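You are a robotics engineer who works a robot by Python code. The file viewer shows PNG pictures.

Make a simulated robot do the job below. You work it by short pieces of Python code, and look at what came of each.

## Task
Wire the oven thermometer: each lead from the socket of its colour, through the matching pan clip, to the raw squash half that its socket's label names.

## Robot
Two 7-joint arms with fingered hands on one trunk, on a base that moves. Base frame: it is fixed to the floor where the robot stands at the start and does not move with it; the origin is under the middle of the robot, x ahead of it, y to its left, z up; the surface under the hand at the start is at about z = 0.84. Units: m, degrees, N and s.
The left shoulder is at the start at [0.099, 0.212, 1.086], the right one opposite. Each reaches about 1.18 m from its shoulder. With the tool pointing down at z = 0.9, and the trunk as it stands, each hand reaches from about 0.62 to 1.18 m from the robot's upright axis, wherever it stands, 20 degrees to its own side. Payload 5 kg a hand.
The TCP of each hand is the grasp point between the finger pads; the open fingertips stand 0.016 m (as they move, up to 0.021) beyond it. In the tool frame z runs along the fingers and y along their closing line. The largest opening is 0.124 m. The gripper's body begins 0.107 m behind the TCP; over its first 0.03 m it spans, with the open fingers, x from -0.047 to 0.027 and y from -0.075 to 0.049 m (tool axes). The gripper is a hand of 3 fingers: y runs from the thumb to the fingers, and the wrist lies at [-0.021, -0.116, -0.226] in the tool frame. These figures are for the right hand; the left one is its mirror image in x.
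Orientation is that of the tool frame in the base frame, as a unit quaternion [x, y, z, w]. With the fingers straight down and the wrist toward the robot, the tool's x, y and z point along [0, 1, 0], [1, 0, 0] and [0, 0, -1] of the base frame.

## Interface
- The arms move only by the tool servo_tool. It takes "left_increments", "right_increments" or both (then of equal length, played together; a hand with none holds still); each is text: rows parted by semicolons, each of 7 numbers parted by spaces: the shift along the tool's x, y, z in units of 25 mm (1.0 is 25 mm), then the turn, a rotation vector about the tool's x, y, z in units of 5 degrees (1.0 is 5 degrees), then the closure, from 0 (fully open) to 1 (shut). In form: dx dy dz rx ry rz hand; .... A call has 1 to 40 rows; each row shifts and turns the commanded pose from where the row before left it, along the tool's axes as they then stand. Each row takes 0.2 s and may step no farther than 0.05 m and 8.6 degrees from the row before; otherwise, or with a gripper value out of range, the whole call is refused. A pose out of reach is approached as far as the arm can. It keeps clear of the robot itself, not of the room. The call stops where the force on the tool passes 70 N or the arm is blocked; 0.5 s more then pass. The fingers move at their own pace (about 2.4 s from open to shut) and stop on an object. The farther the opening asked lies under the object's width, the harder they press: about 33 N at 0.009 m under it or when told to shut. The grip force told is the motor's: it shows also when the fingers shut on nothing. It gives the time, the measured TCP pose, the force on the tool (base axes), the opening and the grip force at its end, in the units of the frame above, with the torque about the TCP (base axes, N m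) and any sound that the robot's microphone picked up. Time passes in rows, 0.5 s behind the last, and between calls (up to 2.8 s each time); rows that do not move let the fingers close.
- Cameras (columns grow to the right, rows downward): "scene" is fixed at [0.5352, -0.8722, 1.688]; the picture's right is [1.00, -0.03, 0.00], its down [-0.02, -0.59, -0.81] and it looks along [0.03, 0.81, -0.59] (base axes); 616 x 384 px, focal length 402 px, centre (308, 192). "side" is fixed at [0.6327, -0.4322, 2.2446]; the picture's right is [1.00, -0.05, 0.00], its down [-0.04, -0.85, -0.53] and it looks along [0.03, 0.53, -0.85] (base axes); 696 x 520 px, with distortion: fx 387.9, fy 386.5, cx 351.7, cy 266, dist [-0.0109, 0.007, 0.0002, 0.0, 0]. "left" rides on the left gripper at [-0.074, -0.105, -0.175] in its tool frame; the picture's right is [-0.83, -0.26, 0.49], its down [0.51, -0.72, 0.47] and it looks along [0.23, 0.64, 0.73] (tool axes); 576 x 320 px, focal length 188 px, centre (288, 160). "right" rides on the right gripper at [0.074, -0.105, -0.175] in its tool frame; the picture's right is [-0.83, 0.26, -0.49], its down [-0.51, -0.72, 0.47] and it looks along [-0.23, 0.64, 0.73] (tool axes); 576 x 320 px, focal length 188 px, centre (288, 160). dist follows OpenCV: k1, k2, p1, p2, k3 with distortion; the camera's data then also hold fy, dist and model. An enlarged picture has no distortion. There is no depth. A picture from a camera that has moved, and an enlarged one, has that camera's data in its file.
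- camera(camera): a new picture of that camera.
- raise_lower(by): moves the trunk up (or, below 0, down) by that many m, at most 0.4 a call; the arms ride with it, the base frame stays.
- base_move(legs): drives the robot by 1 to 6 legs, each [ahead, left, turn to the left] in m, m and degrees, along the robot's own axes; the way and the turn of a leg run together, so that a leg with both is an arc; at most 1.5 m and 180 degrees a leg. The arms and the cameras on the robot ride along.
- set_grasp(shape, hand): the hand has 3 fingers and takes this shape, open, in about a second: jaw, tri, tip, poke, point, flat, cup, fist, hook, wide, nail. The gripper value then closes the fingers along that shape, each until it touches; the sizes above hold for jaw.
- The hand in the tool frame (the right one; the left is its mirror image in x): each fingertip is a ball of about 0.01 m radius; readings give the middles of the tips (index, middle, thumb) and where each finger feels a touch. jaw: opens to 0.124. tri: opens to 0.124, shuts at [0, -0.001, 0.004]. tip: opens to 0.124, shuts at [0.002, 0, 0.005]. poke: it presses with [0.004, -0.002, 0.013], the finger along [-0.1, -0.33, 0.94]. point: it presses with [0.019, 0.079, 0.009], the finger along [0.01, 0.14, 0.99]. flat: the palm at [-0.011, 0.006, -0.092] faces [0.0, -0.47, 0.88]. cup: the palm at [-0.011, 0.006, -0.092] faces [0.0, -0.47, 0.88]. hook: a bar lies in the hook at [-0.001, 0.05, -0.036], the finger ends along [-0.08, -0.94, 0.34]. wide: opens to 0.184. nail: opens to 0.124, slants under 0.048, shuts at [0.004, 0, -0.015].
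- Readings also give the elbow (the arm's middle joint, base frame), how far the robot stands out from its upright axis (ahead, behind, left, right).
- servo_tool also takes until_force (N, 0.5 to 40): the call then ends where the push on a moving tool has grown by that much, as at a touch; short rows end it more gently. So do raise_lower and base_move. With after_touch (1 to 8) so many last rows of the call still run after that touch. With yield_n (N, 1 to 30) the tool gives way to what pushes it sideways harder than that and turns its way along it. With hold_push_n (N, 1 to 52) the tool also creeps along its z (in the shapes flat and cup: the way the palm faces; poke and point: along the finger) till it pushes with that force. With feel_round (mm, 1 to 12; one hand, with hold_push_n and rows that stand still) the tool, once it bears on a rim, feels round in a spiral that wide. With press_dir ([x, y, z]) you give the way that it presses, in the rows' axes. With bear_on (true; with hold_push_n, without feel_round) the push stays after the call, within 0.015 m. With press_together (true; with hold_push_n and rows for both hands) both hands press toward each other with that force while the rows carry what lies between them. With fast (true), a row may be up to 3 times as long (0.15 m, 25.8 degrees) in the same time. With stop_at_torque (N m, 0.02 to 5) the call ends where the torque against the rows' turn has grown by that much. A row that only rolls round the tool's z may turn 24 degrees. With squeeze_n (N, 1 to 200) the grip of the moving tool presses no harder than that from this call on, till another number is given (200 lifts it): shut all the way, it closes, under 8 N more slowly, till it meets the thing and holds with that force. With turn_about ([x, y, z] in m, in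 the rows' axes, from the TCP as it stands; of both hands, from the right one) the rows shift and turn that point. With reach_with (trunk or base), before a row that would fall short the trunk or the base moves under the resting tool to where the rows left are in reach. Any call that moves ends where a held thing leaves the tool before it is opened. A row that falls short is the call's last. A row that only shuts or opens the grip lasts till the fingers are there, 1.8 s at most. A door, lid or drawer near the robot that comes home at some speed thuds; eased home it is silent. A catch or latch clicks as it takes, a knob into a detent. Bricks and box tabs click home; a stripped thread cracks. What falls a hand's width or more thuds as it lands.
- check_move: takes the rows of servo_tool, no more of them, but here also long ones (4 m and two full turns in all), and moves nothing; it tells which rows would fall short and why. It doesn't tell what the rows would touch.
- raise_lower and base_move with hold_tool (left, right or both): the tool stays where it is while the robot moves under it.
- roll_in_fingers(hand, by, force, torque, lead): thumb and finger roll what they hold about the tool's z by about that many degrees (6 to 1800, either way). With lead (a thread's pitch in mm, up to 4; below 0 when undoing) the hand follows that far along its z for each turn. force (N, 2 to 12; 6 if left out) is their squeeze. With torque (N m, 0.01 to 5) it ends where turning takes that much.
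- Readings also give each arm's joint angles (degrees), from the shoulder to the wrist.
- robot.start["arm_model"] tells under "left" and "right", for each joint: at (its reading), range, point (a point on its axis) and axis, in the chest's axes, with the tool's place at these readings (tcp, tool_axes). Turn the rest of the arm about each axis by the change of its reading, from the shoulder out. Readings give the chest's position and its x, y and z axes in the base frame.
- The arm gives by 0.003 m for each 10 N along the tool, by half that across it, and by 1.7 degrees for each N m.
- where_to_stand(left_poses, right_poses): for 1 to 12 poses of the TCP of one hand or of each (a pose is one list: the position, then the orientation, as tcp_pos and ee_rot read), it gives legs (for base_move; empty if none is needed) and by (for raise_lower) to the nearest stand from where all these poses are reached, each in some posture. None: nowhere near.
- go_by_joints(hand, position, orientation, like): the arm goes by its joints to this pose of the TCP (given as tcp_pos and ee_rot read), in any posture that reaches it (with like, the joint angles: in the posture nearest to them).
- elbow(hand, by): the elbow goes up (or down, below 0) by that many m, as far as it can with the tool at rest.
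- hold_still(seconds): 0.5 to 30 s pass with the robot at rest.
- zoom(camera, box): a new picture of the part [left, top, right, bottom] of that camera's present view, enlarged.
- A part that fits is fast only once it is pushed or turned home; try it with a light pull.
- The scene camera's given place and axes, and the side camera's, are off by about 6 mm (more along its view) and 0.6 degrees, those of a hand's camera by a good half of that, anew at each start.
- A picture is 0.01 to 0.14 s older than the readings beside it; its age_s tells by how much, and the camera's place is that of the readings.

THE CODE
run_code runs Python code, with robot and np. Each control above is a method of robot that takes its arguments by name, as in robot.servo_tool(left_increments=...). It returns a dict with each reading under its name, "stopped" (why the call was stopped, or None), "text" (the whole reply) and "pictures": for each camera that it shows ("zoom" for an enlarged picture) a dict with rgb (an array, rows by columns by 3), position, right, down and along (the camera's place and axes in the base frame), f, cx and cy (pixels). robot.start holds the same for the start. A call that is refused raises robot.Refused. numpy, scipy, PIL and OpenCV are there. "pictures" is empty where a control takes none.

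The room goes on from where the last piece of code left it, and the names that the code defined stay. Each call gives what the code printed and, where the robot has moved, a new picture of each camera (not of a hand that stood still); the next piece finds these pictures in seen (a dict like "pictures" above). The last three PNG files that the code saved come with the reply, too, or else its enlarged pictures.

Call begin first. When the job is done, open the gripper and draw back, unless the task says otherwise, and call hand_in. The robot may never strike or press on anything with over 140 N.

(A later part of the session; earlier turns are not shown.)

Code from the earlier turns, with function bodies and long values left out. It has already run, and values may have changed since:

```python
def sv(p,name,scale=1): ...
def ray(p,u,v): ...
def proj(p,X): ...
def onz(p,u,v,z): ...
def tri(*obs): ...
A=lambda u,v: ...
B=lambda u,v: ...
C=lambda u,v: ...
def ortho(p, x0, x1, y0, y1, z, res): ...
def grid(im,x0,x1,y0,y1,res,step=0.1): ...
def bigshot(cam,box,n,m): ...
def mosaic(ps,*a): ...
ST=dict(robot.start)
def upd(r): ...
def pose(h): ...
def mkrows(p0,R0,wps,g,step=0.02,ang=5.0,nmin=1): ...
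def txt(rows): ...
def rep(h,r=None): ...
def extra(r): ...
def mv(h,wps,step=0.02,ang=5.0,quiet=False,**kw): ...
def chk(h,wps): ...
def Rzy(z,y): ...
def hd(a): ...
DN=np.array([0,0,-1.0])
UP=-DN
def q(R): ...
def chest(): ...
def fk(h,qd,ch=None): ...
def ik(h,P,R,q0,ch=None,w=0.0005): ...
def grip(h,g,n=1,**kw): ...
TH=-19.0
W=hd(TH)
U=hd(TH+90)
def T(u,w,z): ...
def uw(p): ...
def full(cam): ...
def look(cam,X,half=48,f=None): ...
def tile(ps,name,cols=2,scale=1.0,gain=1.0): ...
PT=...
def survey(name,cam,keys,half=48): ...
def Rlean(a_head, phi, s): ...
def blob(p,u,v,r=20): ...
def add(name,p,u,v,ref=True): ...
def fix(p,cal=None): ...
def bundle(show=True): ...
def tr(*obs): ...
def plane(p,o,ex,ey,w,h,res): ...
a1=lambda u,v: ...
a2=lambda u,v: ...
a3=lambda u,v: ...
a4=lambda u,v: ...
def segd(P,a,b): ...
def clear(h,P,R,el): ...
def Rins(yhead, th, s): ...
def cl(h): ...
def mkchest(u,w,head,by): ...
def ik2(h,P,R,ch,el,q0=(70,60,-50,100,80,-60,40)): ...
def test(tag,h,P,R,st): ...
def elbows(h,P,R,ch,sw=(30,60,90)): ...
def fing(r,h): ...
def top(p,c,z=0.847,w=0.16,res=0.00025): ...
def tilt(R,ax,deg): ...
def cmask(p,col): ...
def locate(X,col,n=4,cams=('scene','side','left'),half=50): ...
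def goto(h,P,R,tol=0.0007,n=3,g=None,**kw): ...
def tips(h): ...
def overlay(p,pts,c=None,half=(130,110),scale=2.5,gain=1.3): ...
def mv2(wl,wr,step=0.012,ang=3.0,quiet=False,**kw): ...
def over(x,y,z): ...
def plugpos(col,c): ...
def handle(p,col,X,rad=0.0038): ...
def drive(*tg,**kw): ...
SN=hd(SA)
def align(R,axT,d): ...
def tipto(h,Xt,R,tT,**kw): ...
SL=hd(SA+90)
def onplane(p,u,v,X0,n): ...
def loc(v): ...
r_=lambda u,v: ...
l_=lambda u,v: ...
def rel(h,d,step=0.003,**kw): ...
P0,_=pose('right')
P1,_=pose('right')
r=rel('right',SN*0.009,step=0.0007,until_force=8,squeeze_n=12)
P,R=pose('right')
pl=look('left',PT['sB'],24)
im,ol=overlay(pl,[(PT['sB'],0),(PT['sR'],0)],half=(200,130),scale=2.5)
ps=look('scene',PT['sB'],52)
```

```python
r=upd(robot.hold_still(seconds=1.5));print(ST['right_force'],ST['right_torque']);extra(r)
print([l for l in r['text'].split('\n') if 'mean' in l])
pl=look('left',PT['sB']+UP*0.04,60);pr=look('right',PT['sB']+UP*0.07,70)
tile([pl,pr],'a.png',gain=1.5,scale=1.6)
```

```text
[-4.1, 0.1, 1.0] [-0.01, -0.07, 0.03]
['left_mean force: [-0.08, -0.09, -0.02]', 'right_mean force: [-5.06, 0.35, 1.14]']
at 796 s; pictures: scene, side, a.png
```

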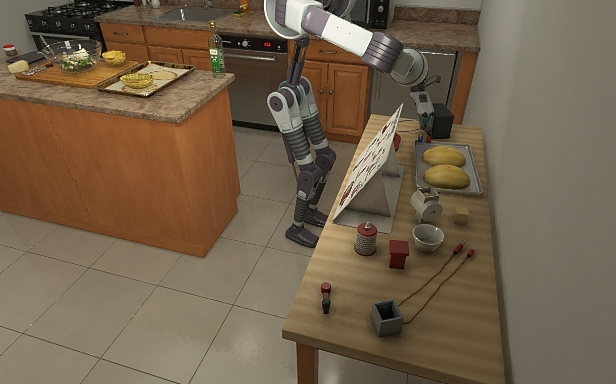

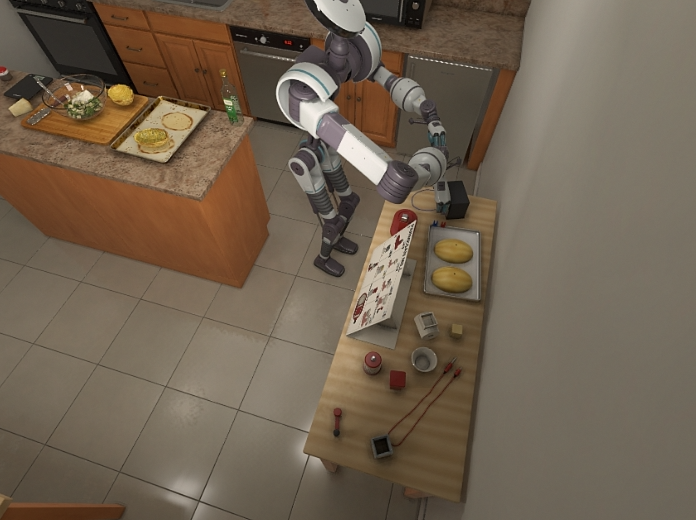

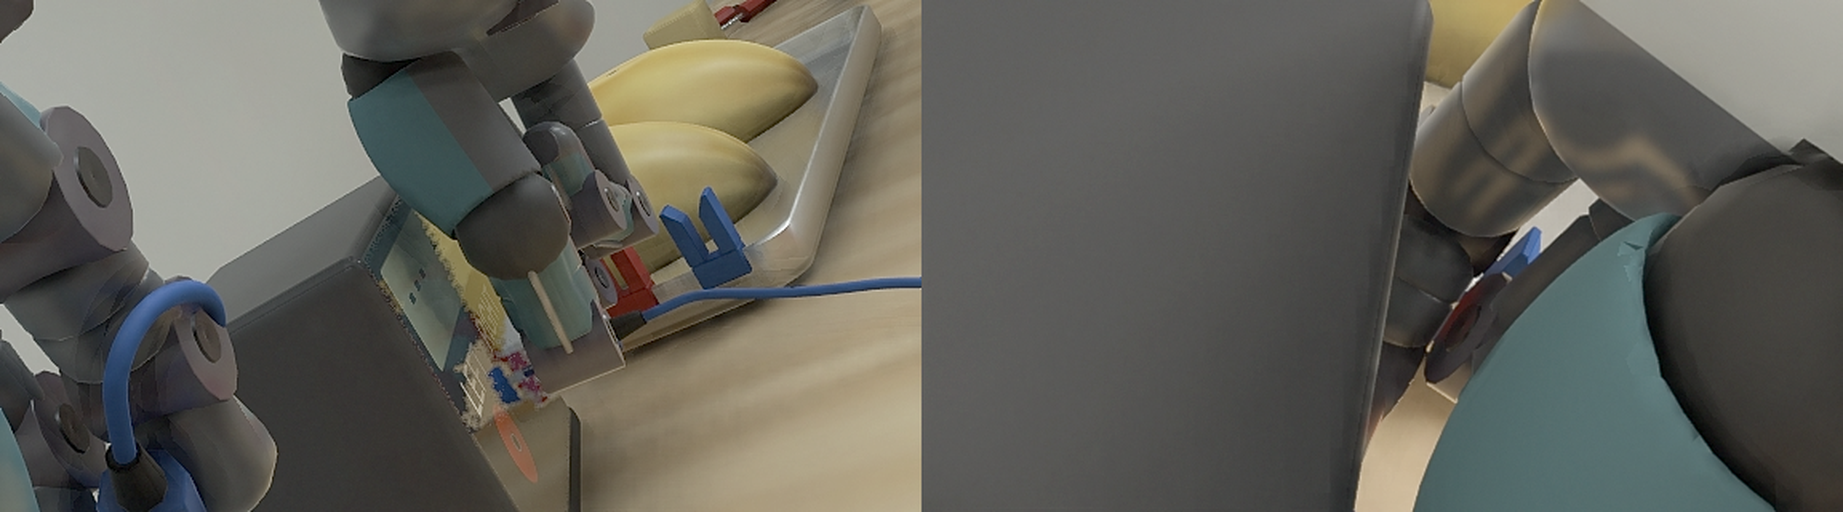

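```python
P1,_=pose('right')
grip('right',1.0,3,squeeze_n=18)
r=rel('right',SN*0.011,step=0.0007,until_force=14);fing(r,'right')
P,R=pose('right');print('moved',loc(P-P0),loc(P-P1))
pl=look('left',PT['sB'],24);im,ol=overlay(pl,[(PT['sB'],0),(PT['sR'],0)],half=(200,130),scale=2.5)
ps=look('scene',PT['sB'],52)
tile([im,ps],'a.png')
```

```text
right joints allow a turn about the tool's z of: [30.0, -360.0] | heard: snap
right p [1.1136 0.7225 0.8646] z [ 0.092 -0.009 -0.996] y [-0.028 -1.     0.007] F [-8.9, -1.2, 1.1] gap 0.0051 gf 18.2 elbow [0.8422, 0.518, 1.277] q [96.6, 21.4, -114.5, 105.7, 53.5, -97.8, 155.7]
['right_finger_gap: 0.0051', 'right_fingertips: [[0.0069, 0.0108, -0.0137], [-0.0138, -0.0031, -0.0711], [0.0034, -0.015, -0.0169]]', 'right_touch: [[0.0043, 0.0054, -0.0112], -, [0.003, -0.0082, -0.0129]]']
moved [23.3  0.   0. ] [ 9.6 -0.3 -1. ]
at 800 s; pictures: scene, right, side, a.png
```

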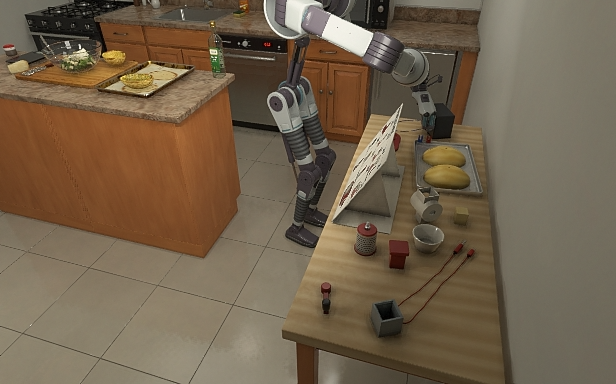

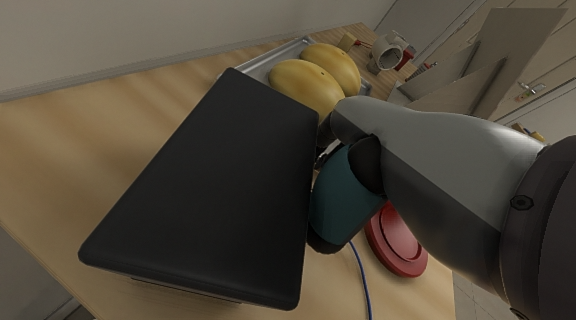

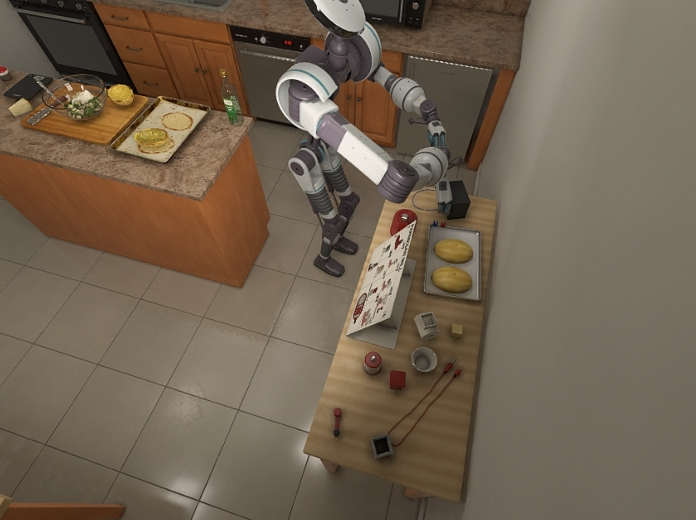

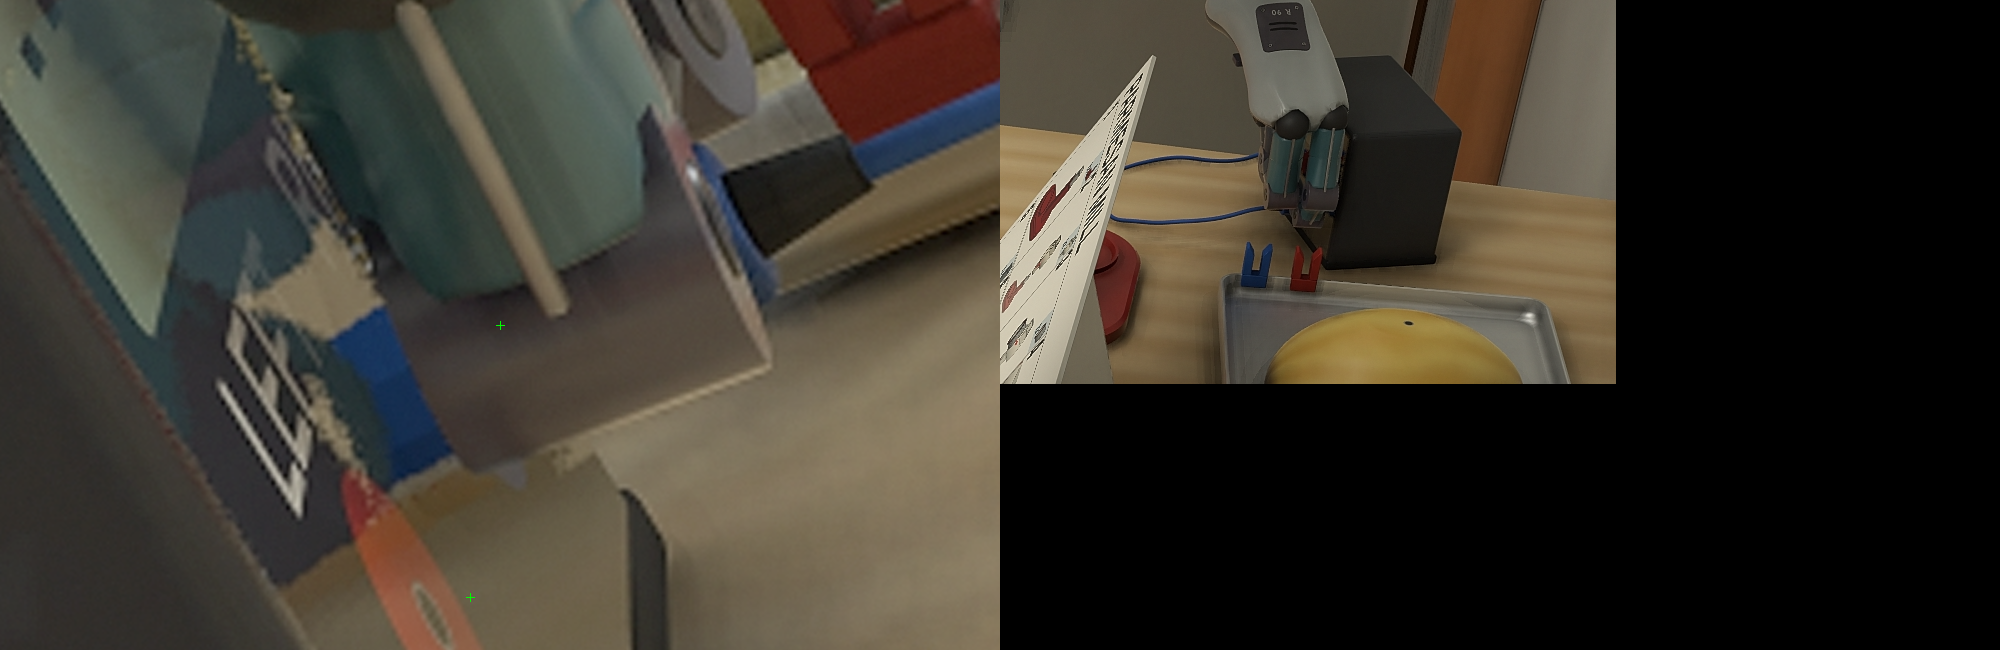

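```python
def mf(h):
    upd(robot.hold_still(seconds=1.0));return np.array(ST[h+'_mean force'])
for i in range(8):
    rel('right',-SN*0.0008,quiet=True);f=mf('right');print(f,loc(pose('right')[0]-P0))
    if f@SN>1.8: break
rel('right',SN*0.0006,quiet=True);print(mf('right'))
grip('right',0.80,4)
rel('right',-SN*0.006+UP*0.004,quiet=True)
r=rel('right',-SN*0.015+UP*0.05,step=0.005,until_force=3)
rel('right',-SN*0.04+UP*0.05,step=0.01)
pl=look('left',PT['sB'],40);pr=look('right',PT['sB'],60);ps=look('scene',PT['sB'],52)
tile([pl,pr,ps],'a.png',gain=1.4,scale=1.4)
```

```text
[-8.78 -1.76  3.47] [23.7  0.   0.1]
[-6.23 -1.63  2.94] [23.5  0.1  0.2]
[-5.72  0.3   2.71] [23.4 -0.1  0.2]
[-3.27 -0.02  2.81] [23.1  0.1  0.3]
[-2.34 -0.08  2.58] [21.9 -0.9  0.2]
[-3.66  0.02  2.14] [21.9 -0.9  0.1]
[-1.09  0.37  2.76] [21.7 -1.   0.1]
[-0.68  0.12  2.62] [21.7 -1.   0.1]
[-0.87  0.22  2.49]
right joints allow a turn about the tool's z of: [20.0, -130.0]
right p [1.0903 0.7243 0.918 ] z [ 0.088 -0.011 -0.996] y [-0.03  -1.     0.009] F [0.3, 0.0, 0.7] gap 0.0269 gf 0.1 elbow [0.8275, 0.5033, 1.3048] q [100.3, 24.3, -112.8, 112.6, 56.7, -101.3, 156.6]
right joints allow a turn about the tool's z of: [20.0, -130.0]
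right p [1.0487 0.7204 0.9662] z [ 0.088 -0.009 -0.996] y [-0.03  -1.     0.007] F [-0.6, 0.2, -0.3] gap 0.0269 gf 0.0 elbow [0.8, 0.4771, 1.3291] q [103.8, 28.5, -111.0, 121.2, 59.7, -105.2, 158.5]
at 820 s; pictures: scene, right, side, a.png
```

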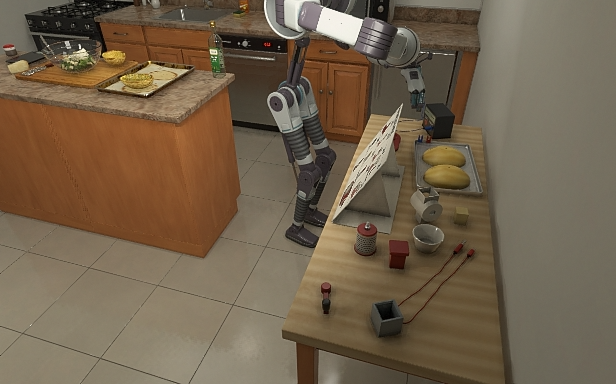

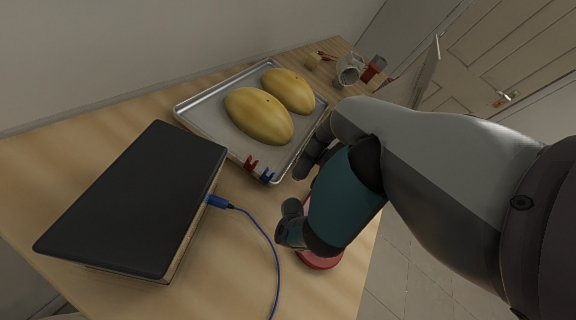

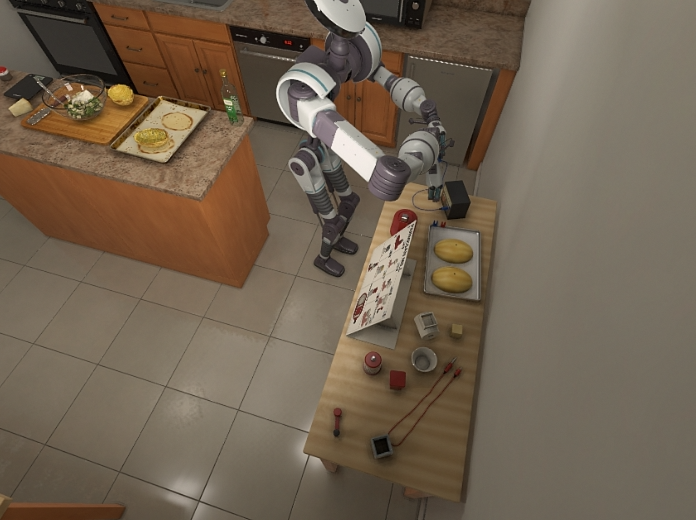

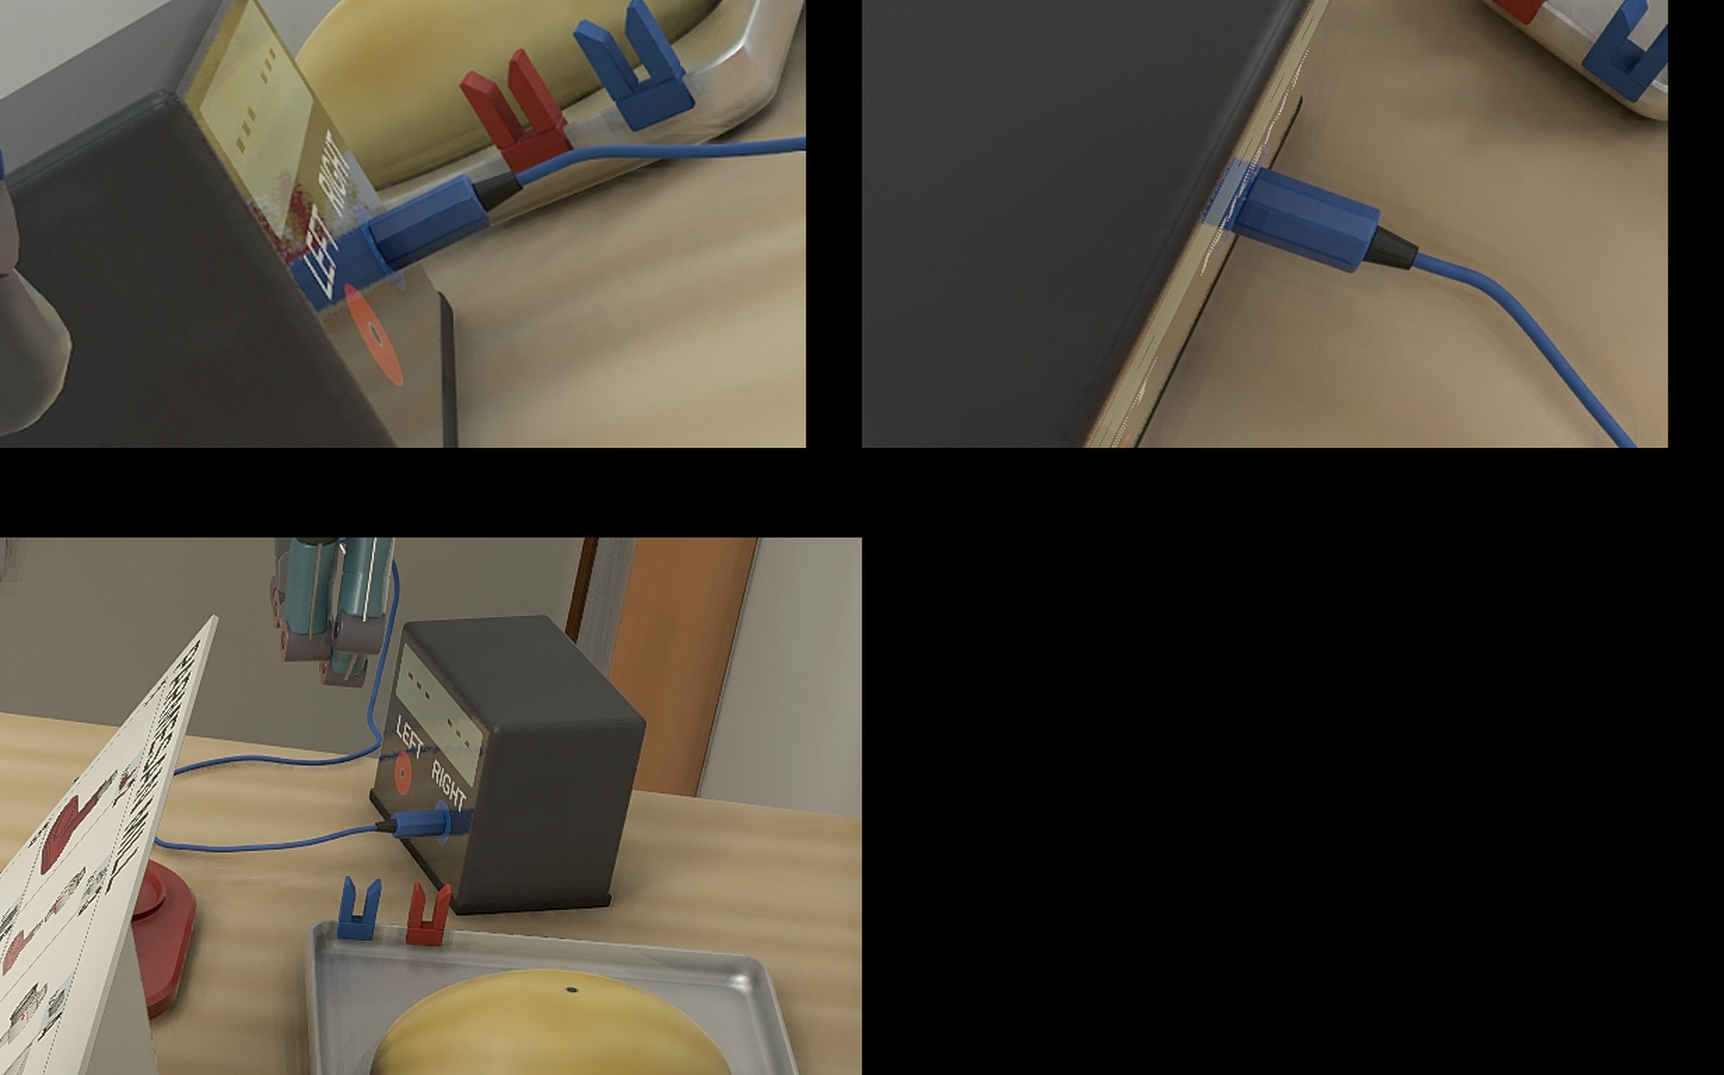

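```python
wr=[(np.array([1.03,0.68,1.15]),Rlean(20,15,1)),(T(0.72,0.72,1.34),Rzy(DN,hd(-30)))]
print(chk('right',wr)['text'])
mv('right',wr[:1]);cl('right');mv('right',wr[1:]);cl('right')
RLp=Rins(TH-15,22,1)
wl=[(np.array([1.14,1.0,1.12]),Rzy(hd(-55)*0.5+DN,hd(-55))),(np.array([1.09,0.82,1.33]),tilt(RLp,-U,10))]
print(chk('left',wl)['text'])
mv('left',wl,step=0.012,ang=3);fing(ST,'left');cl('left')
```

```text
every row is in reach
right fingertips at the last pose, as now bent (base frame): [[0.94, 0.44, 1.356], [0.907, 0.439, 1.398], [0.899, 0.461, 1.357]]
right joints allow a turn about the tool's z of: [40.0, -90.0]
right p [1.0316 0.681  1.1505] z [ 0.245  0.086 -0.966] y [ 0.343 -0.939  0.004] F [0.1, -0.4, -0.5] gap 0.0269 gf 0.2 elbow [0.6536, 0.4129, 1.433] q [119.0, 47.0, -104.4, 136.4, 57.6, -94.2, 134.5]
right card/wall clearance [0.193 0.291]
right joints allow a turn about the tool's z of: [140.0, -200.0]
right p [0.9173 0.4459 1.3403] z [-0.002  0.003 -1.   ] y [ 0.862 -0.506 -0.003] F [0.4, -0.5, -0.4] gap 0.0269 gf 0.0 elbow [0.3937, 0.4117, 1.4198] q [132.9, 77.6, -94.6, 119.9, 82.9, -80.9, 43.2]
right card/wall clearance [0.271 0.289]
left hand would fall short: row 1, 2 (row 1: joint 4, 7 at its end (1 is at the shoulder); short by 0.043 m and 8.0 degrees; another posture of the arm reaches the last pose; with reach_with the robot looks for a place from which the rows are in reach)
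left fingertips at the last pose, as now bent (base frame): [[1.092, 0.801, 1.331], [1.099, 0.828, 1.324], [1.084, 0.826, 1.324]]
left hand out of reach, approached as far as the arm can: row 12 (row 12: joint 4, 7 at its end (1 is at the shoulder); short by 0.01 m and 2.0 degrees) | left joints allow a turn about the tool's z of: [230.0, 0.0]
left p [1.1363 0.9988 1.0752] z [ 0.238 -0.464 -0.854] y [ 0.414 -0.747  0.521] F [-0.7, 0.0, -0.2] gap 0.0 gf 11.5 elbow [0.8175, 1.4637, 0.9371] q [3.0, 29.2, 12.3, 143.8, -127.8, 63.0, 172.6]
['left_finger_gap: 0.0', 'left_fingertips: [[-0.0136, 0.0133, 0.0057], [0.0126, 0.003, 0.0023], [0.0029, -0.0077, 0.0032]]', 'left_touch: [[-0.0094, 0.0094, 0.0045], [0.0056, 0.0036, 0.0042], [0.0015, 0.0006, 0.0026]]']
left card/wall clearance [0.537 0.305]
at 830 s; pictures: scene, right, left, side
```

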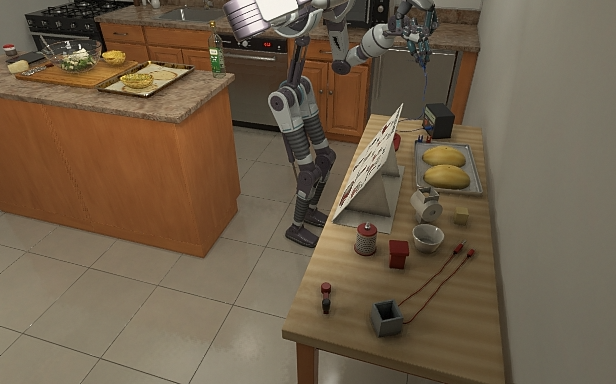

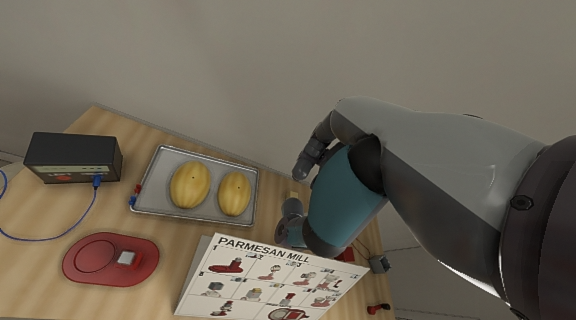

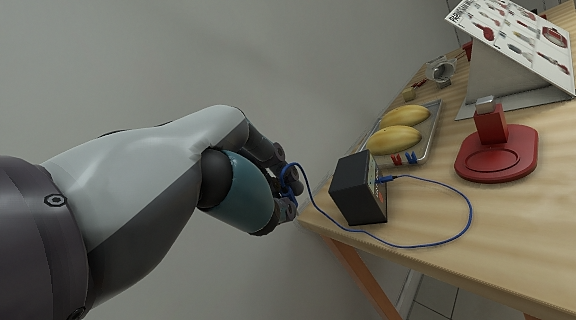

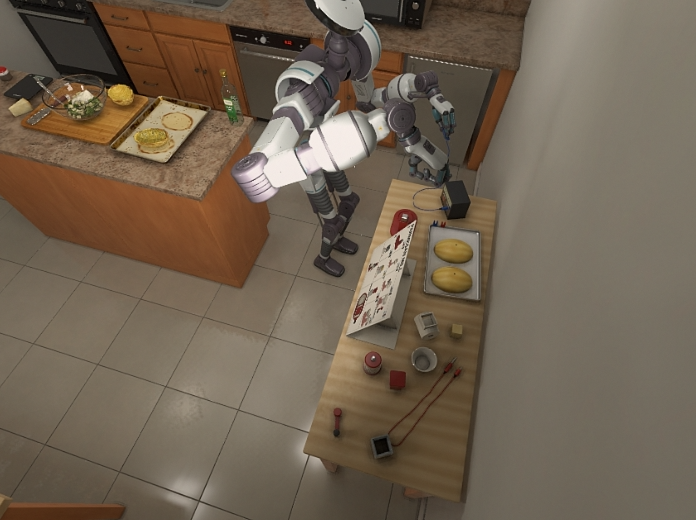

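```python
r=grip('left',1.0,3,squeeze_n=7);fing(r,'left');print(ST['left_grasp_force'])
P,R=pose('left')
a=look('left',P,40);b=look('scene',P,52);c_=look('side',P,58)
tile([a,b,c_],'a.png',gain=1.4,scale=1.3)
qn=np.array(ST['left_joint angles']);print(uw(P),[uw(x) for x in fk('left',qn)[2]])
```

```text
['left_finger_gap: 0.0', 'left_fingertips: [[-0.0131, 0.0135, 0.006], [0.0126, 0.003, 0.0023], [0.0029, -0.0077, 0.0032]]', 'left_touch: [[-0.0077, 0.0105, 0.0054], [0.0055, 0.0055, 0.0043], [-0.0005, 0.0007, 0.0038]]']
6.8
[1.3145 0.7492 1.0744] [array([1.3234, 0.2737, 1.3529]), array([1.4057, 0.2896, 1.3529]), array([1.4787, 0.2812, 1.2296]), array([1.6488, 0.2973, 0.9394]), array([1.6011, 0.4149, 1.0112]), array([1.4771, 0.606 , 1.2067]), array([1.4422, 0.6435, 1.1865])]
at 831 s; pictures: scene, side, a.png
```

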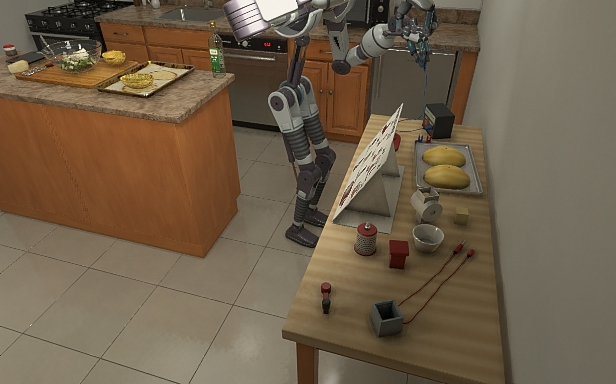

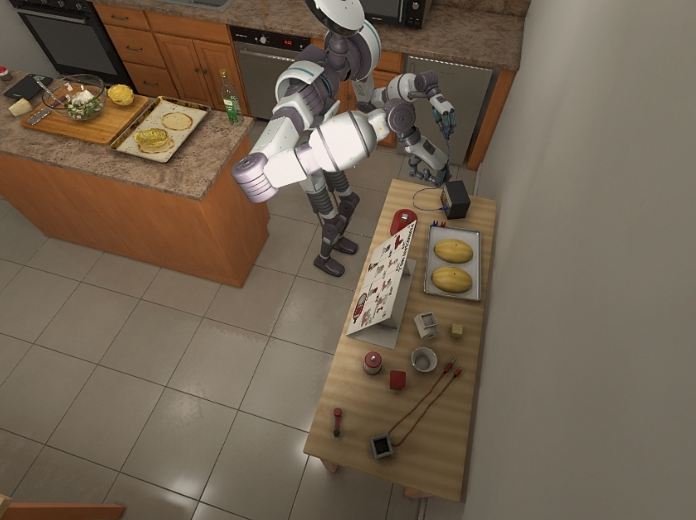

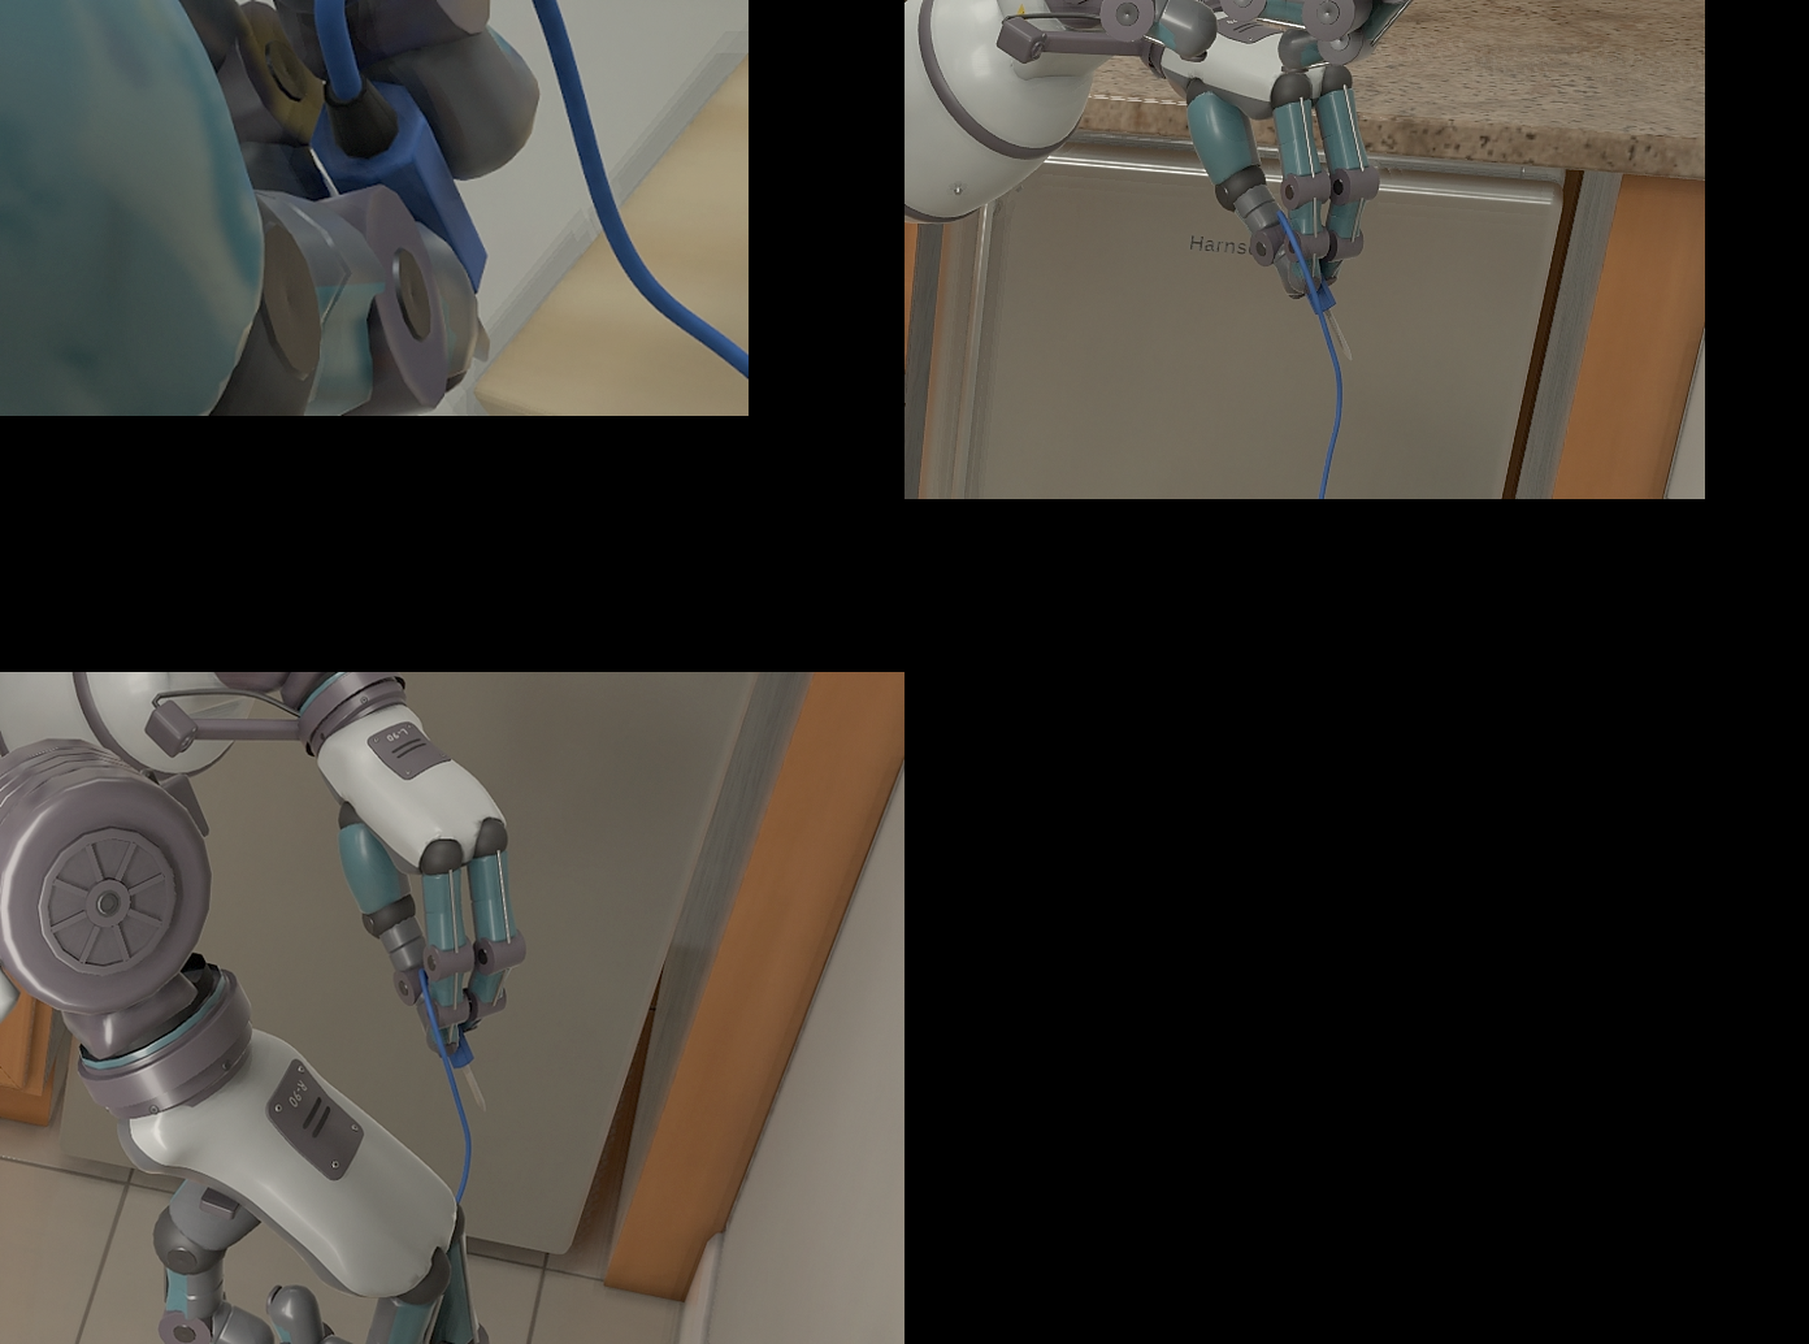

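```python
P,R=pose('left')
R1=Rzy(hd(-80)*0.75+DN,hd(-80))
mv('left',[(np.array([1.13,0.97,1.07]),R1)],step=0.01,ang=3)
r=upd(robot.elbow(hand='left',by=0.25));extra(r);rep('left',r)
fing(ST,'left')
```

```text
left joints allow a turn about the tool's z of: [220.0, -30.0]
left p [1.1311 0.9697 1.0704] z [ 0.111 -0.591 -0.799] y [ 0.143 -0.786  0.602] F [-0.7, -0.4, -0.7] gap 0.0 gf 6.6 elbow [0.8415, 1.4516, 0.9379] q [6.5, 29.6, 11.4, 135.3, -104.3, 61.2, 150.2]
left p [1.1298 0.9693 1.07  ] z [ 0.106 -0.59  -0.8  ] y [ 0.143 -0.787  0.6  ] F [0.3, -0.6, 0.6] gap 0.0 gf 6.5 elbow [0.9738, 1.6175, 1.1859] q [6.6, 70.9, -11.5, 135.0, -103.2, 17.9, 166.6]
['left_finger_gap: 0.0', 'left_fingertips: [[-0.0136, 0.013, 0.0059], [0.0132, 0.0038, 0.0023], [0.0029, -0.0077, 0.0032]]', 'left_touch: [[-0.0086, 0.01, 0.0041], [0.0054, 0.0046, 0.0046], [0.0015, 0.0, 0.0039]]']
at 836 s; pictures: scene, left, side
```

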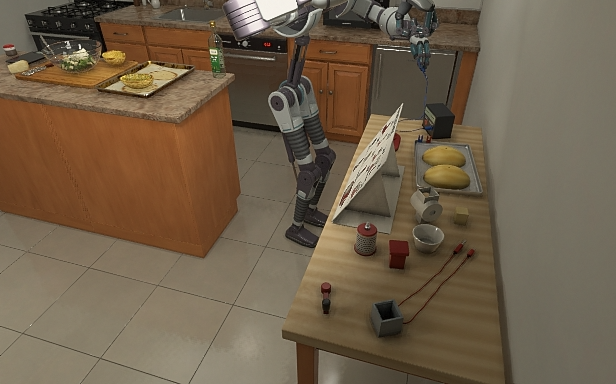

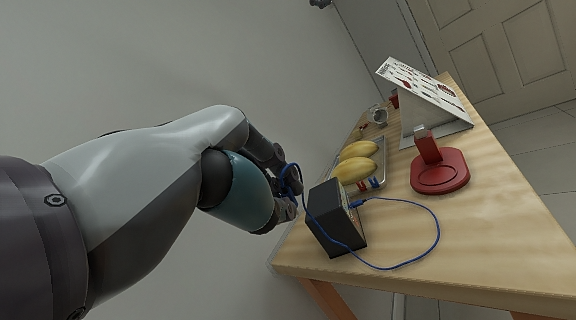

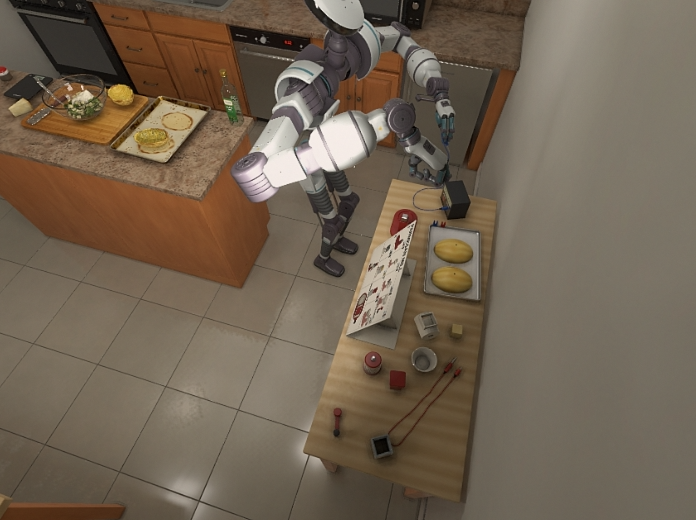

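```python
P,R=pose('left')
qn=np.array(ST['left_joint angles']);like=qn.copy();like[4]+=180;like[5]*=-1;like[6]-=180
dev=max(np.linalg.norm(fk('left',qn+(like-qn)*t)[0]-P) for t in np.linspace(0,1,21));print(like,dev)
try:
    r=upd(robot.go_by_joints(hand='left',position=[float(x) for x in P],orientation=q(R),like=[float(x) for x in like]));extra(r);rep('left',r);fing(r,'left')
except robot.Refused as e: print('refused',e)
```

```text
[  6.6  70.9 -11.5 135.   76.8 -17.9 -13.4] 0.07983593727433067
refused it found no way there; nothing moved
at 836 s; pictures: scene, side
```

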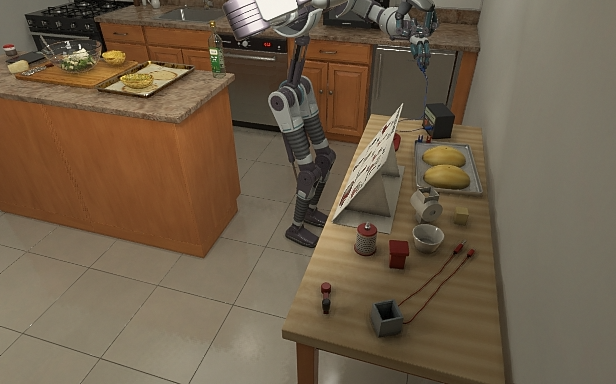

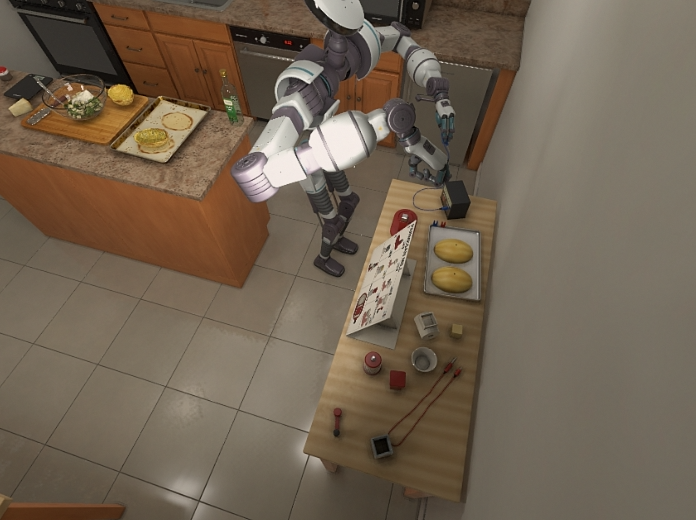

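```python
P,R=pose('left')
qn=np.array(ST['left_joint angles'])
ok=False
for q6,dz in((-18,0.04),(-8,0.0),(-12,0.03)):
    like=qn.copy();like[4]+=180;like[5]=q6;like[6]-=180
    Pg,Rg,_=fk('left',like);Pg=Pg+UP*dz
    try:
        r=upd(robot.go_by_joints(hand='left',position=[float(x) for x in Pg],orientation=q(Rg),like=[float(x) for x in like]));extra(r);rep('left',r);fing(r,'left');ok=True;break
    except robot.Refused as e: print('refused',q6,dz,e)
```

```text
refused -18 0.04 it found no way there; nothing moved
refused -8 0.0 it found no way there; nothing moved
refused -12 0.03 it found no way there; nothing moved
at 836 s; pictures: scene, side
```

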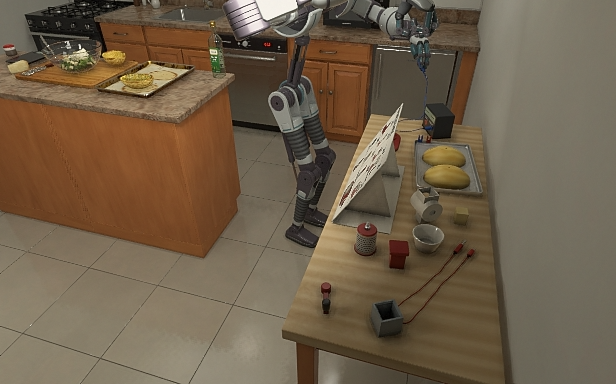

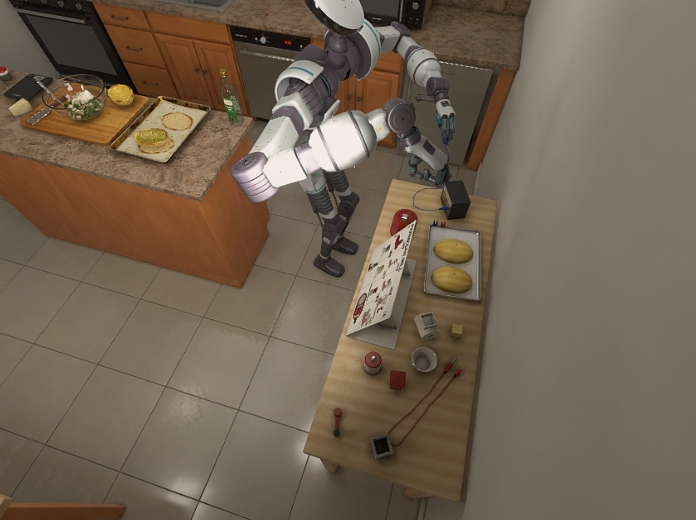

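```python
JB=PT['sB']-SN*0.033
def jstep(h,dq=None,set6=None):
    qn=np.array(ST[h+'_joint angles'],float);qt=qn.copy()
    if dq is not None: qt+=np.array(dq,float)
    if set6 is not None: qt[5]=set6
    P,R=pose(h);P0_,R0_,_=fk(h,qn)
    wps=[]
    for t in np.linspace(0,1,5)[1:]:
        Pg,Rg,_=fk(h,qn+(qt-qn)*t);wps.append((P+Pg-P0_,Rg@R0_.T@R))
    assert np.linalg.norm(wps[-1][0]-JB)<0.6 and wps[-1][0][2]>1.02 and wps[-1][0]@W<0.95,wps[-1][0]
    r=mv(h,wps,step=0.012,ang=3,quiet=True)
    print(r['stopped'],ST[h+'_joint angles'],uw(ST[h+'_tcp_pos']),round(ST[h+'_elbow'][2],2),ST[h+'_finger_gap'])
    return r
for i in range(9):
    if ST['left_joint angles'][4]>55: break
    r=jstep('left',[0,0,0,0,28,0,-28],28)
    if r['stopped']: break
fing(ST,'left')
```

```text
None [6.6, 71.4, -11.6, 134.8, -73.1, 27.9, 136.8] [1.274  0.6929 1.0602] 1.19 0.0
None [3.8, 62.2, -4.0, 134.9, -59.3, 36.0, 121.5] [1.2534 0.6697 1.1033] 1.13 0.0
None [3.5, 49.6, 3.0, 135.3, -51.6, 36.6, 112.5] [1.2402 0.6857 1.1739] 1.04 0.0
None [5.2, 36.7, 8.4, 135.1, -46.0, 36.3, 105.4] [1.2524 0.7086 1.2443] 0.97 0.0
None [7.9, 24.4, 13.3, 135.1, -41.7, 34.7, 99.9] [1.2833 0.7295 1.3091] 0.92 0.0
None [11.4, 12.9, 18.5, 135.2, -37.7, 33.5, 95.0] [1.3306 0.7412 1.3584] 0.89 0.0
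Traceback (most recent call last):
  File "code88", line 17, in <module>
    r=jstep('left',[0,0,0,0,28,0,-28],28)
  File "code88", line 11, in jstep
    assert np.linalg.norm(wps[-1][0]-JB)<0.6 and wps[-1][0][2]>1.02 and wps[-1][0]@W<0.95,wps[-1][0]
           ^^^^^^^^^^^^^^^^^^^^^^^^^^^^^^^^^^^^^^^^^^^^^^^^^^^^^^^^^^^^^^^^^^^^^^^^^^^^^^
AssertionError: [1.1545 1.0689 1.3963]
at 848 s; pictures: scene, left, side
```

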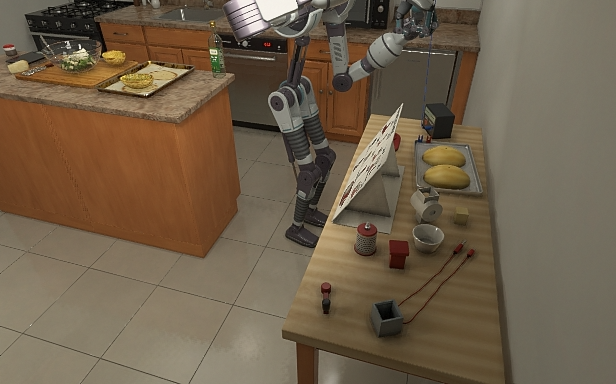

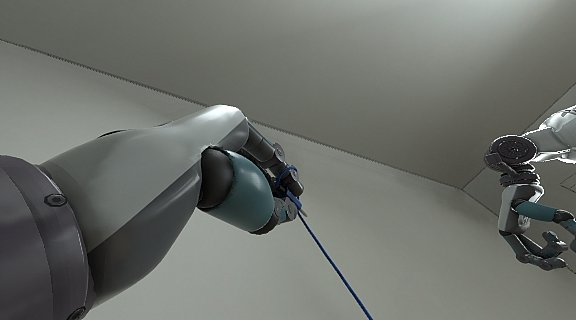

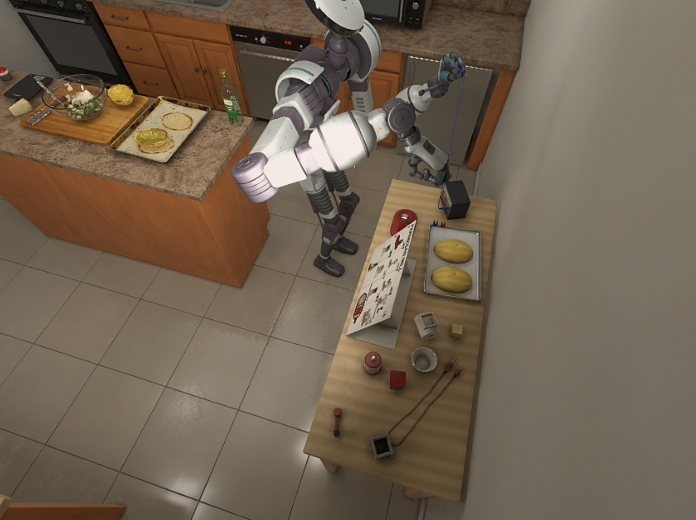

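```python
P,R=pose('left');print(R[:,2],ST['left_force'])
r=mv('left',[(P-U*0.11-UP*0.05+W*0.01,R)],step=0.012)
for i in range(3):
    r=upd(robot.elbow(hand='left',by=0.12));extra(r);print(ST['left_joint angles'],ST['left_elbow'])
fing(ST,'left')
```

```text
[ 0.2387 -0.9243  0.2977] [-0.9, -0.6, -2.5]
left joints allow a turn about the tool's z of: [150.0, -50.0]
left p [1.1088 0.9083 1.3104] z [ 0.243 -0.922  0.301] y [-0.102  0.284  0.953] F [0.0, -0.7, -0.9] gap 0.0 gf 6.8 elbow [0.7966, 1.3126, 0.8842] q [11.0, 12.0, 1.2, 132.0, -30.2, 29.8, 71.4]
[16.9, 44.2, -20.0, 132.0, 42.9, 34.3, 2.8] [0.9406, 1.4881, 1.0039]
[32.5, 60.1, -42.6, 132.0, 63.2, 50.4, -14.9] [1.0286, 1.529, 1.1175]
[69.1, 68.2, -85.5, 131.9, 74.0, 67.9, -22.8] [1.1019, 1.52, 1.235]
['left_finger_gap: 0.0', 'left_fingertips: [[-0.0136, 0.012, 0.006], [0.0128, 0.0044, 0.0028], [0.0033, -0.0082, 0.0028]]', 'left_touch: [[-0.0088, 0.0092, 0.0051], [0.0047, 0.0048, 0.0024], [0.0011, 0.0002, 0.0045]]']
at 857 s; pictures: scene, left, side
```

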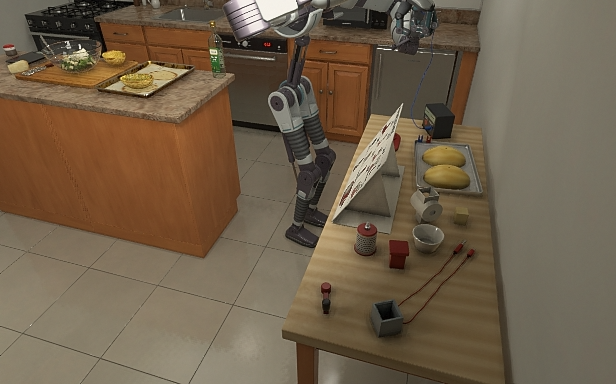

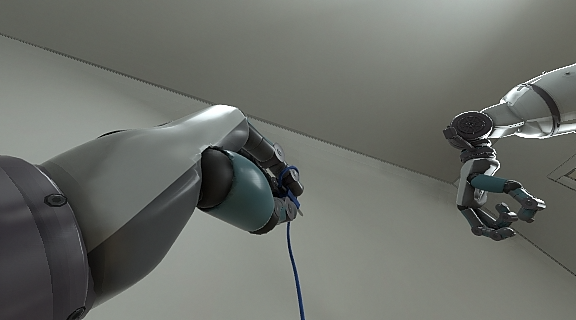

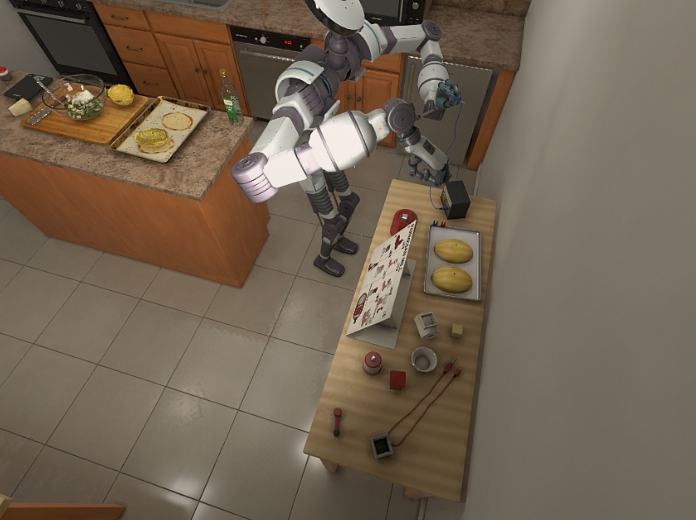

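```python
def jstep(h,set6,shift=(0,0,0)):
    qn=np.array(ST[h+'_joint angles'],float);qt=qn.copy();qt[5]=set6
    P,R=pose(h);P0_,R0_,_=fk(h,qn);wps=[]
    for t in np.linspace(0,1,5)[1:]:
        Pg,Rg,_=fk(h,qn+(qt-qn)*t);wps.append((P+Pg-P0_+np.array(shift)*t,Rg@R0_.T@R))
    assert np.linalg.norm(wps[-1][0]-JB)<0.55 and wps[-1][0][2]>1.06 and wps[-1][0]@W<0.95,wps[-1][0]
    r=mv(h,wps,step=0.012,ang=3,quiet=True)
    print(r['stopped'],ST[h+'_joint angles'],uw(ST[h+'_tcp_pos']),round(ST[h+'_elbow'][2],2),ST[h+'_finger_gap'])
    return r
for s6,sh in((45,0.05),(20,0.05),(-20,0.05),(-40,0.03)):
    r=jstep('left',s6,UP*sh-U*0.02)
    if r['stopped'] or abs(ST['left_joint angles'][5]-s6)>20: break
fing(ST,'left');rep('left')
```

```text
None [76.2, 67.2, -86.2, 135.0, 83.6, 41.6, -28.0] [1.1409 0.7491 1.2779] 1.25 0.0
None [83.5, 65.3, -87.4, 136.8, 100.4, 18.4, -39.3] [1.0956 0.7302 1.2388] 1.28 0.0
None [119.9, 59.4, -120.5, 138.0, 122.5, -6.4, -50.1] [1.1108 0.6512 1.1462] 1.41 0.0
None [125.3, 56.1, -121.4, 138.0, 127.0, -38.6, -48.9] [1.1937 0.569  1.1089] 1.45 0.0
['left_finger_gap: 0.0', 'left_fingertips: [[-0.0136, 0.012, 0.006], [0.0128, 0.0044, 0.0028], [0.0033, -0.0082, 0.0028]]', 'left_touch: [[-0.0075, 0.0101, 0.0044], [0.0047, 0.0054, 0.0032], [-0.0001, 0.0004, 0.0044]]']
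left p [0.9266 0.9434 1.1089] z [-0.163 -0.037 -0.986] y [-0.71  -0.689  0.143] F [-0.3, -0.2, 0.6] gap 0.0 gf 6.8 elbow [1.162, 1.4267, 1.4462] q [125.3, 56.1, -121.4, 138.0, 127.0, -38.6, -48.9]
at 871 s; pictures: scene, left, side
```

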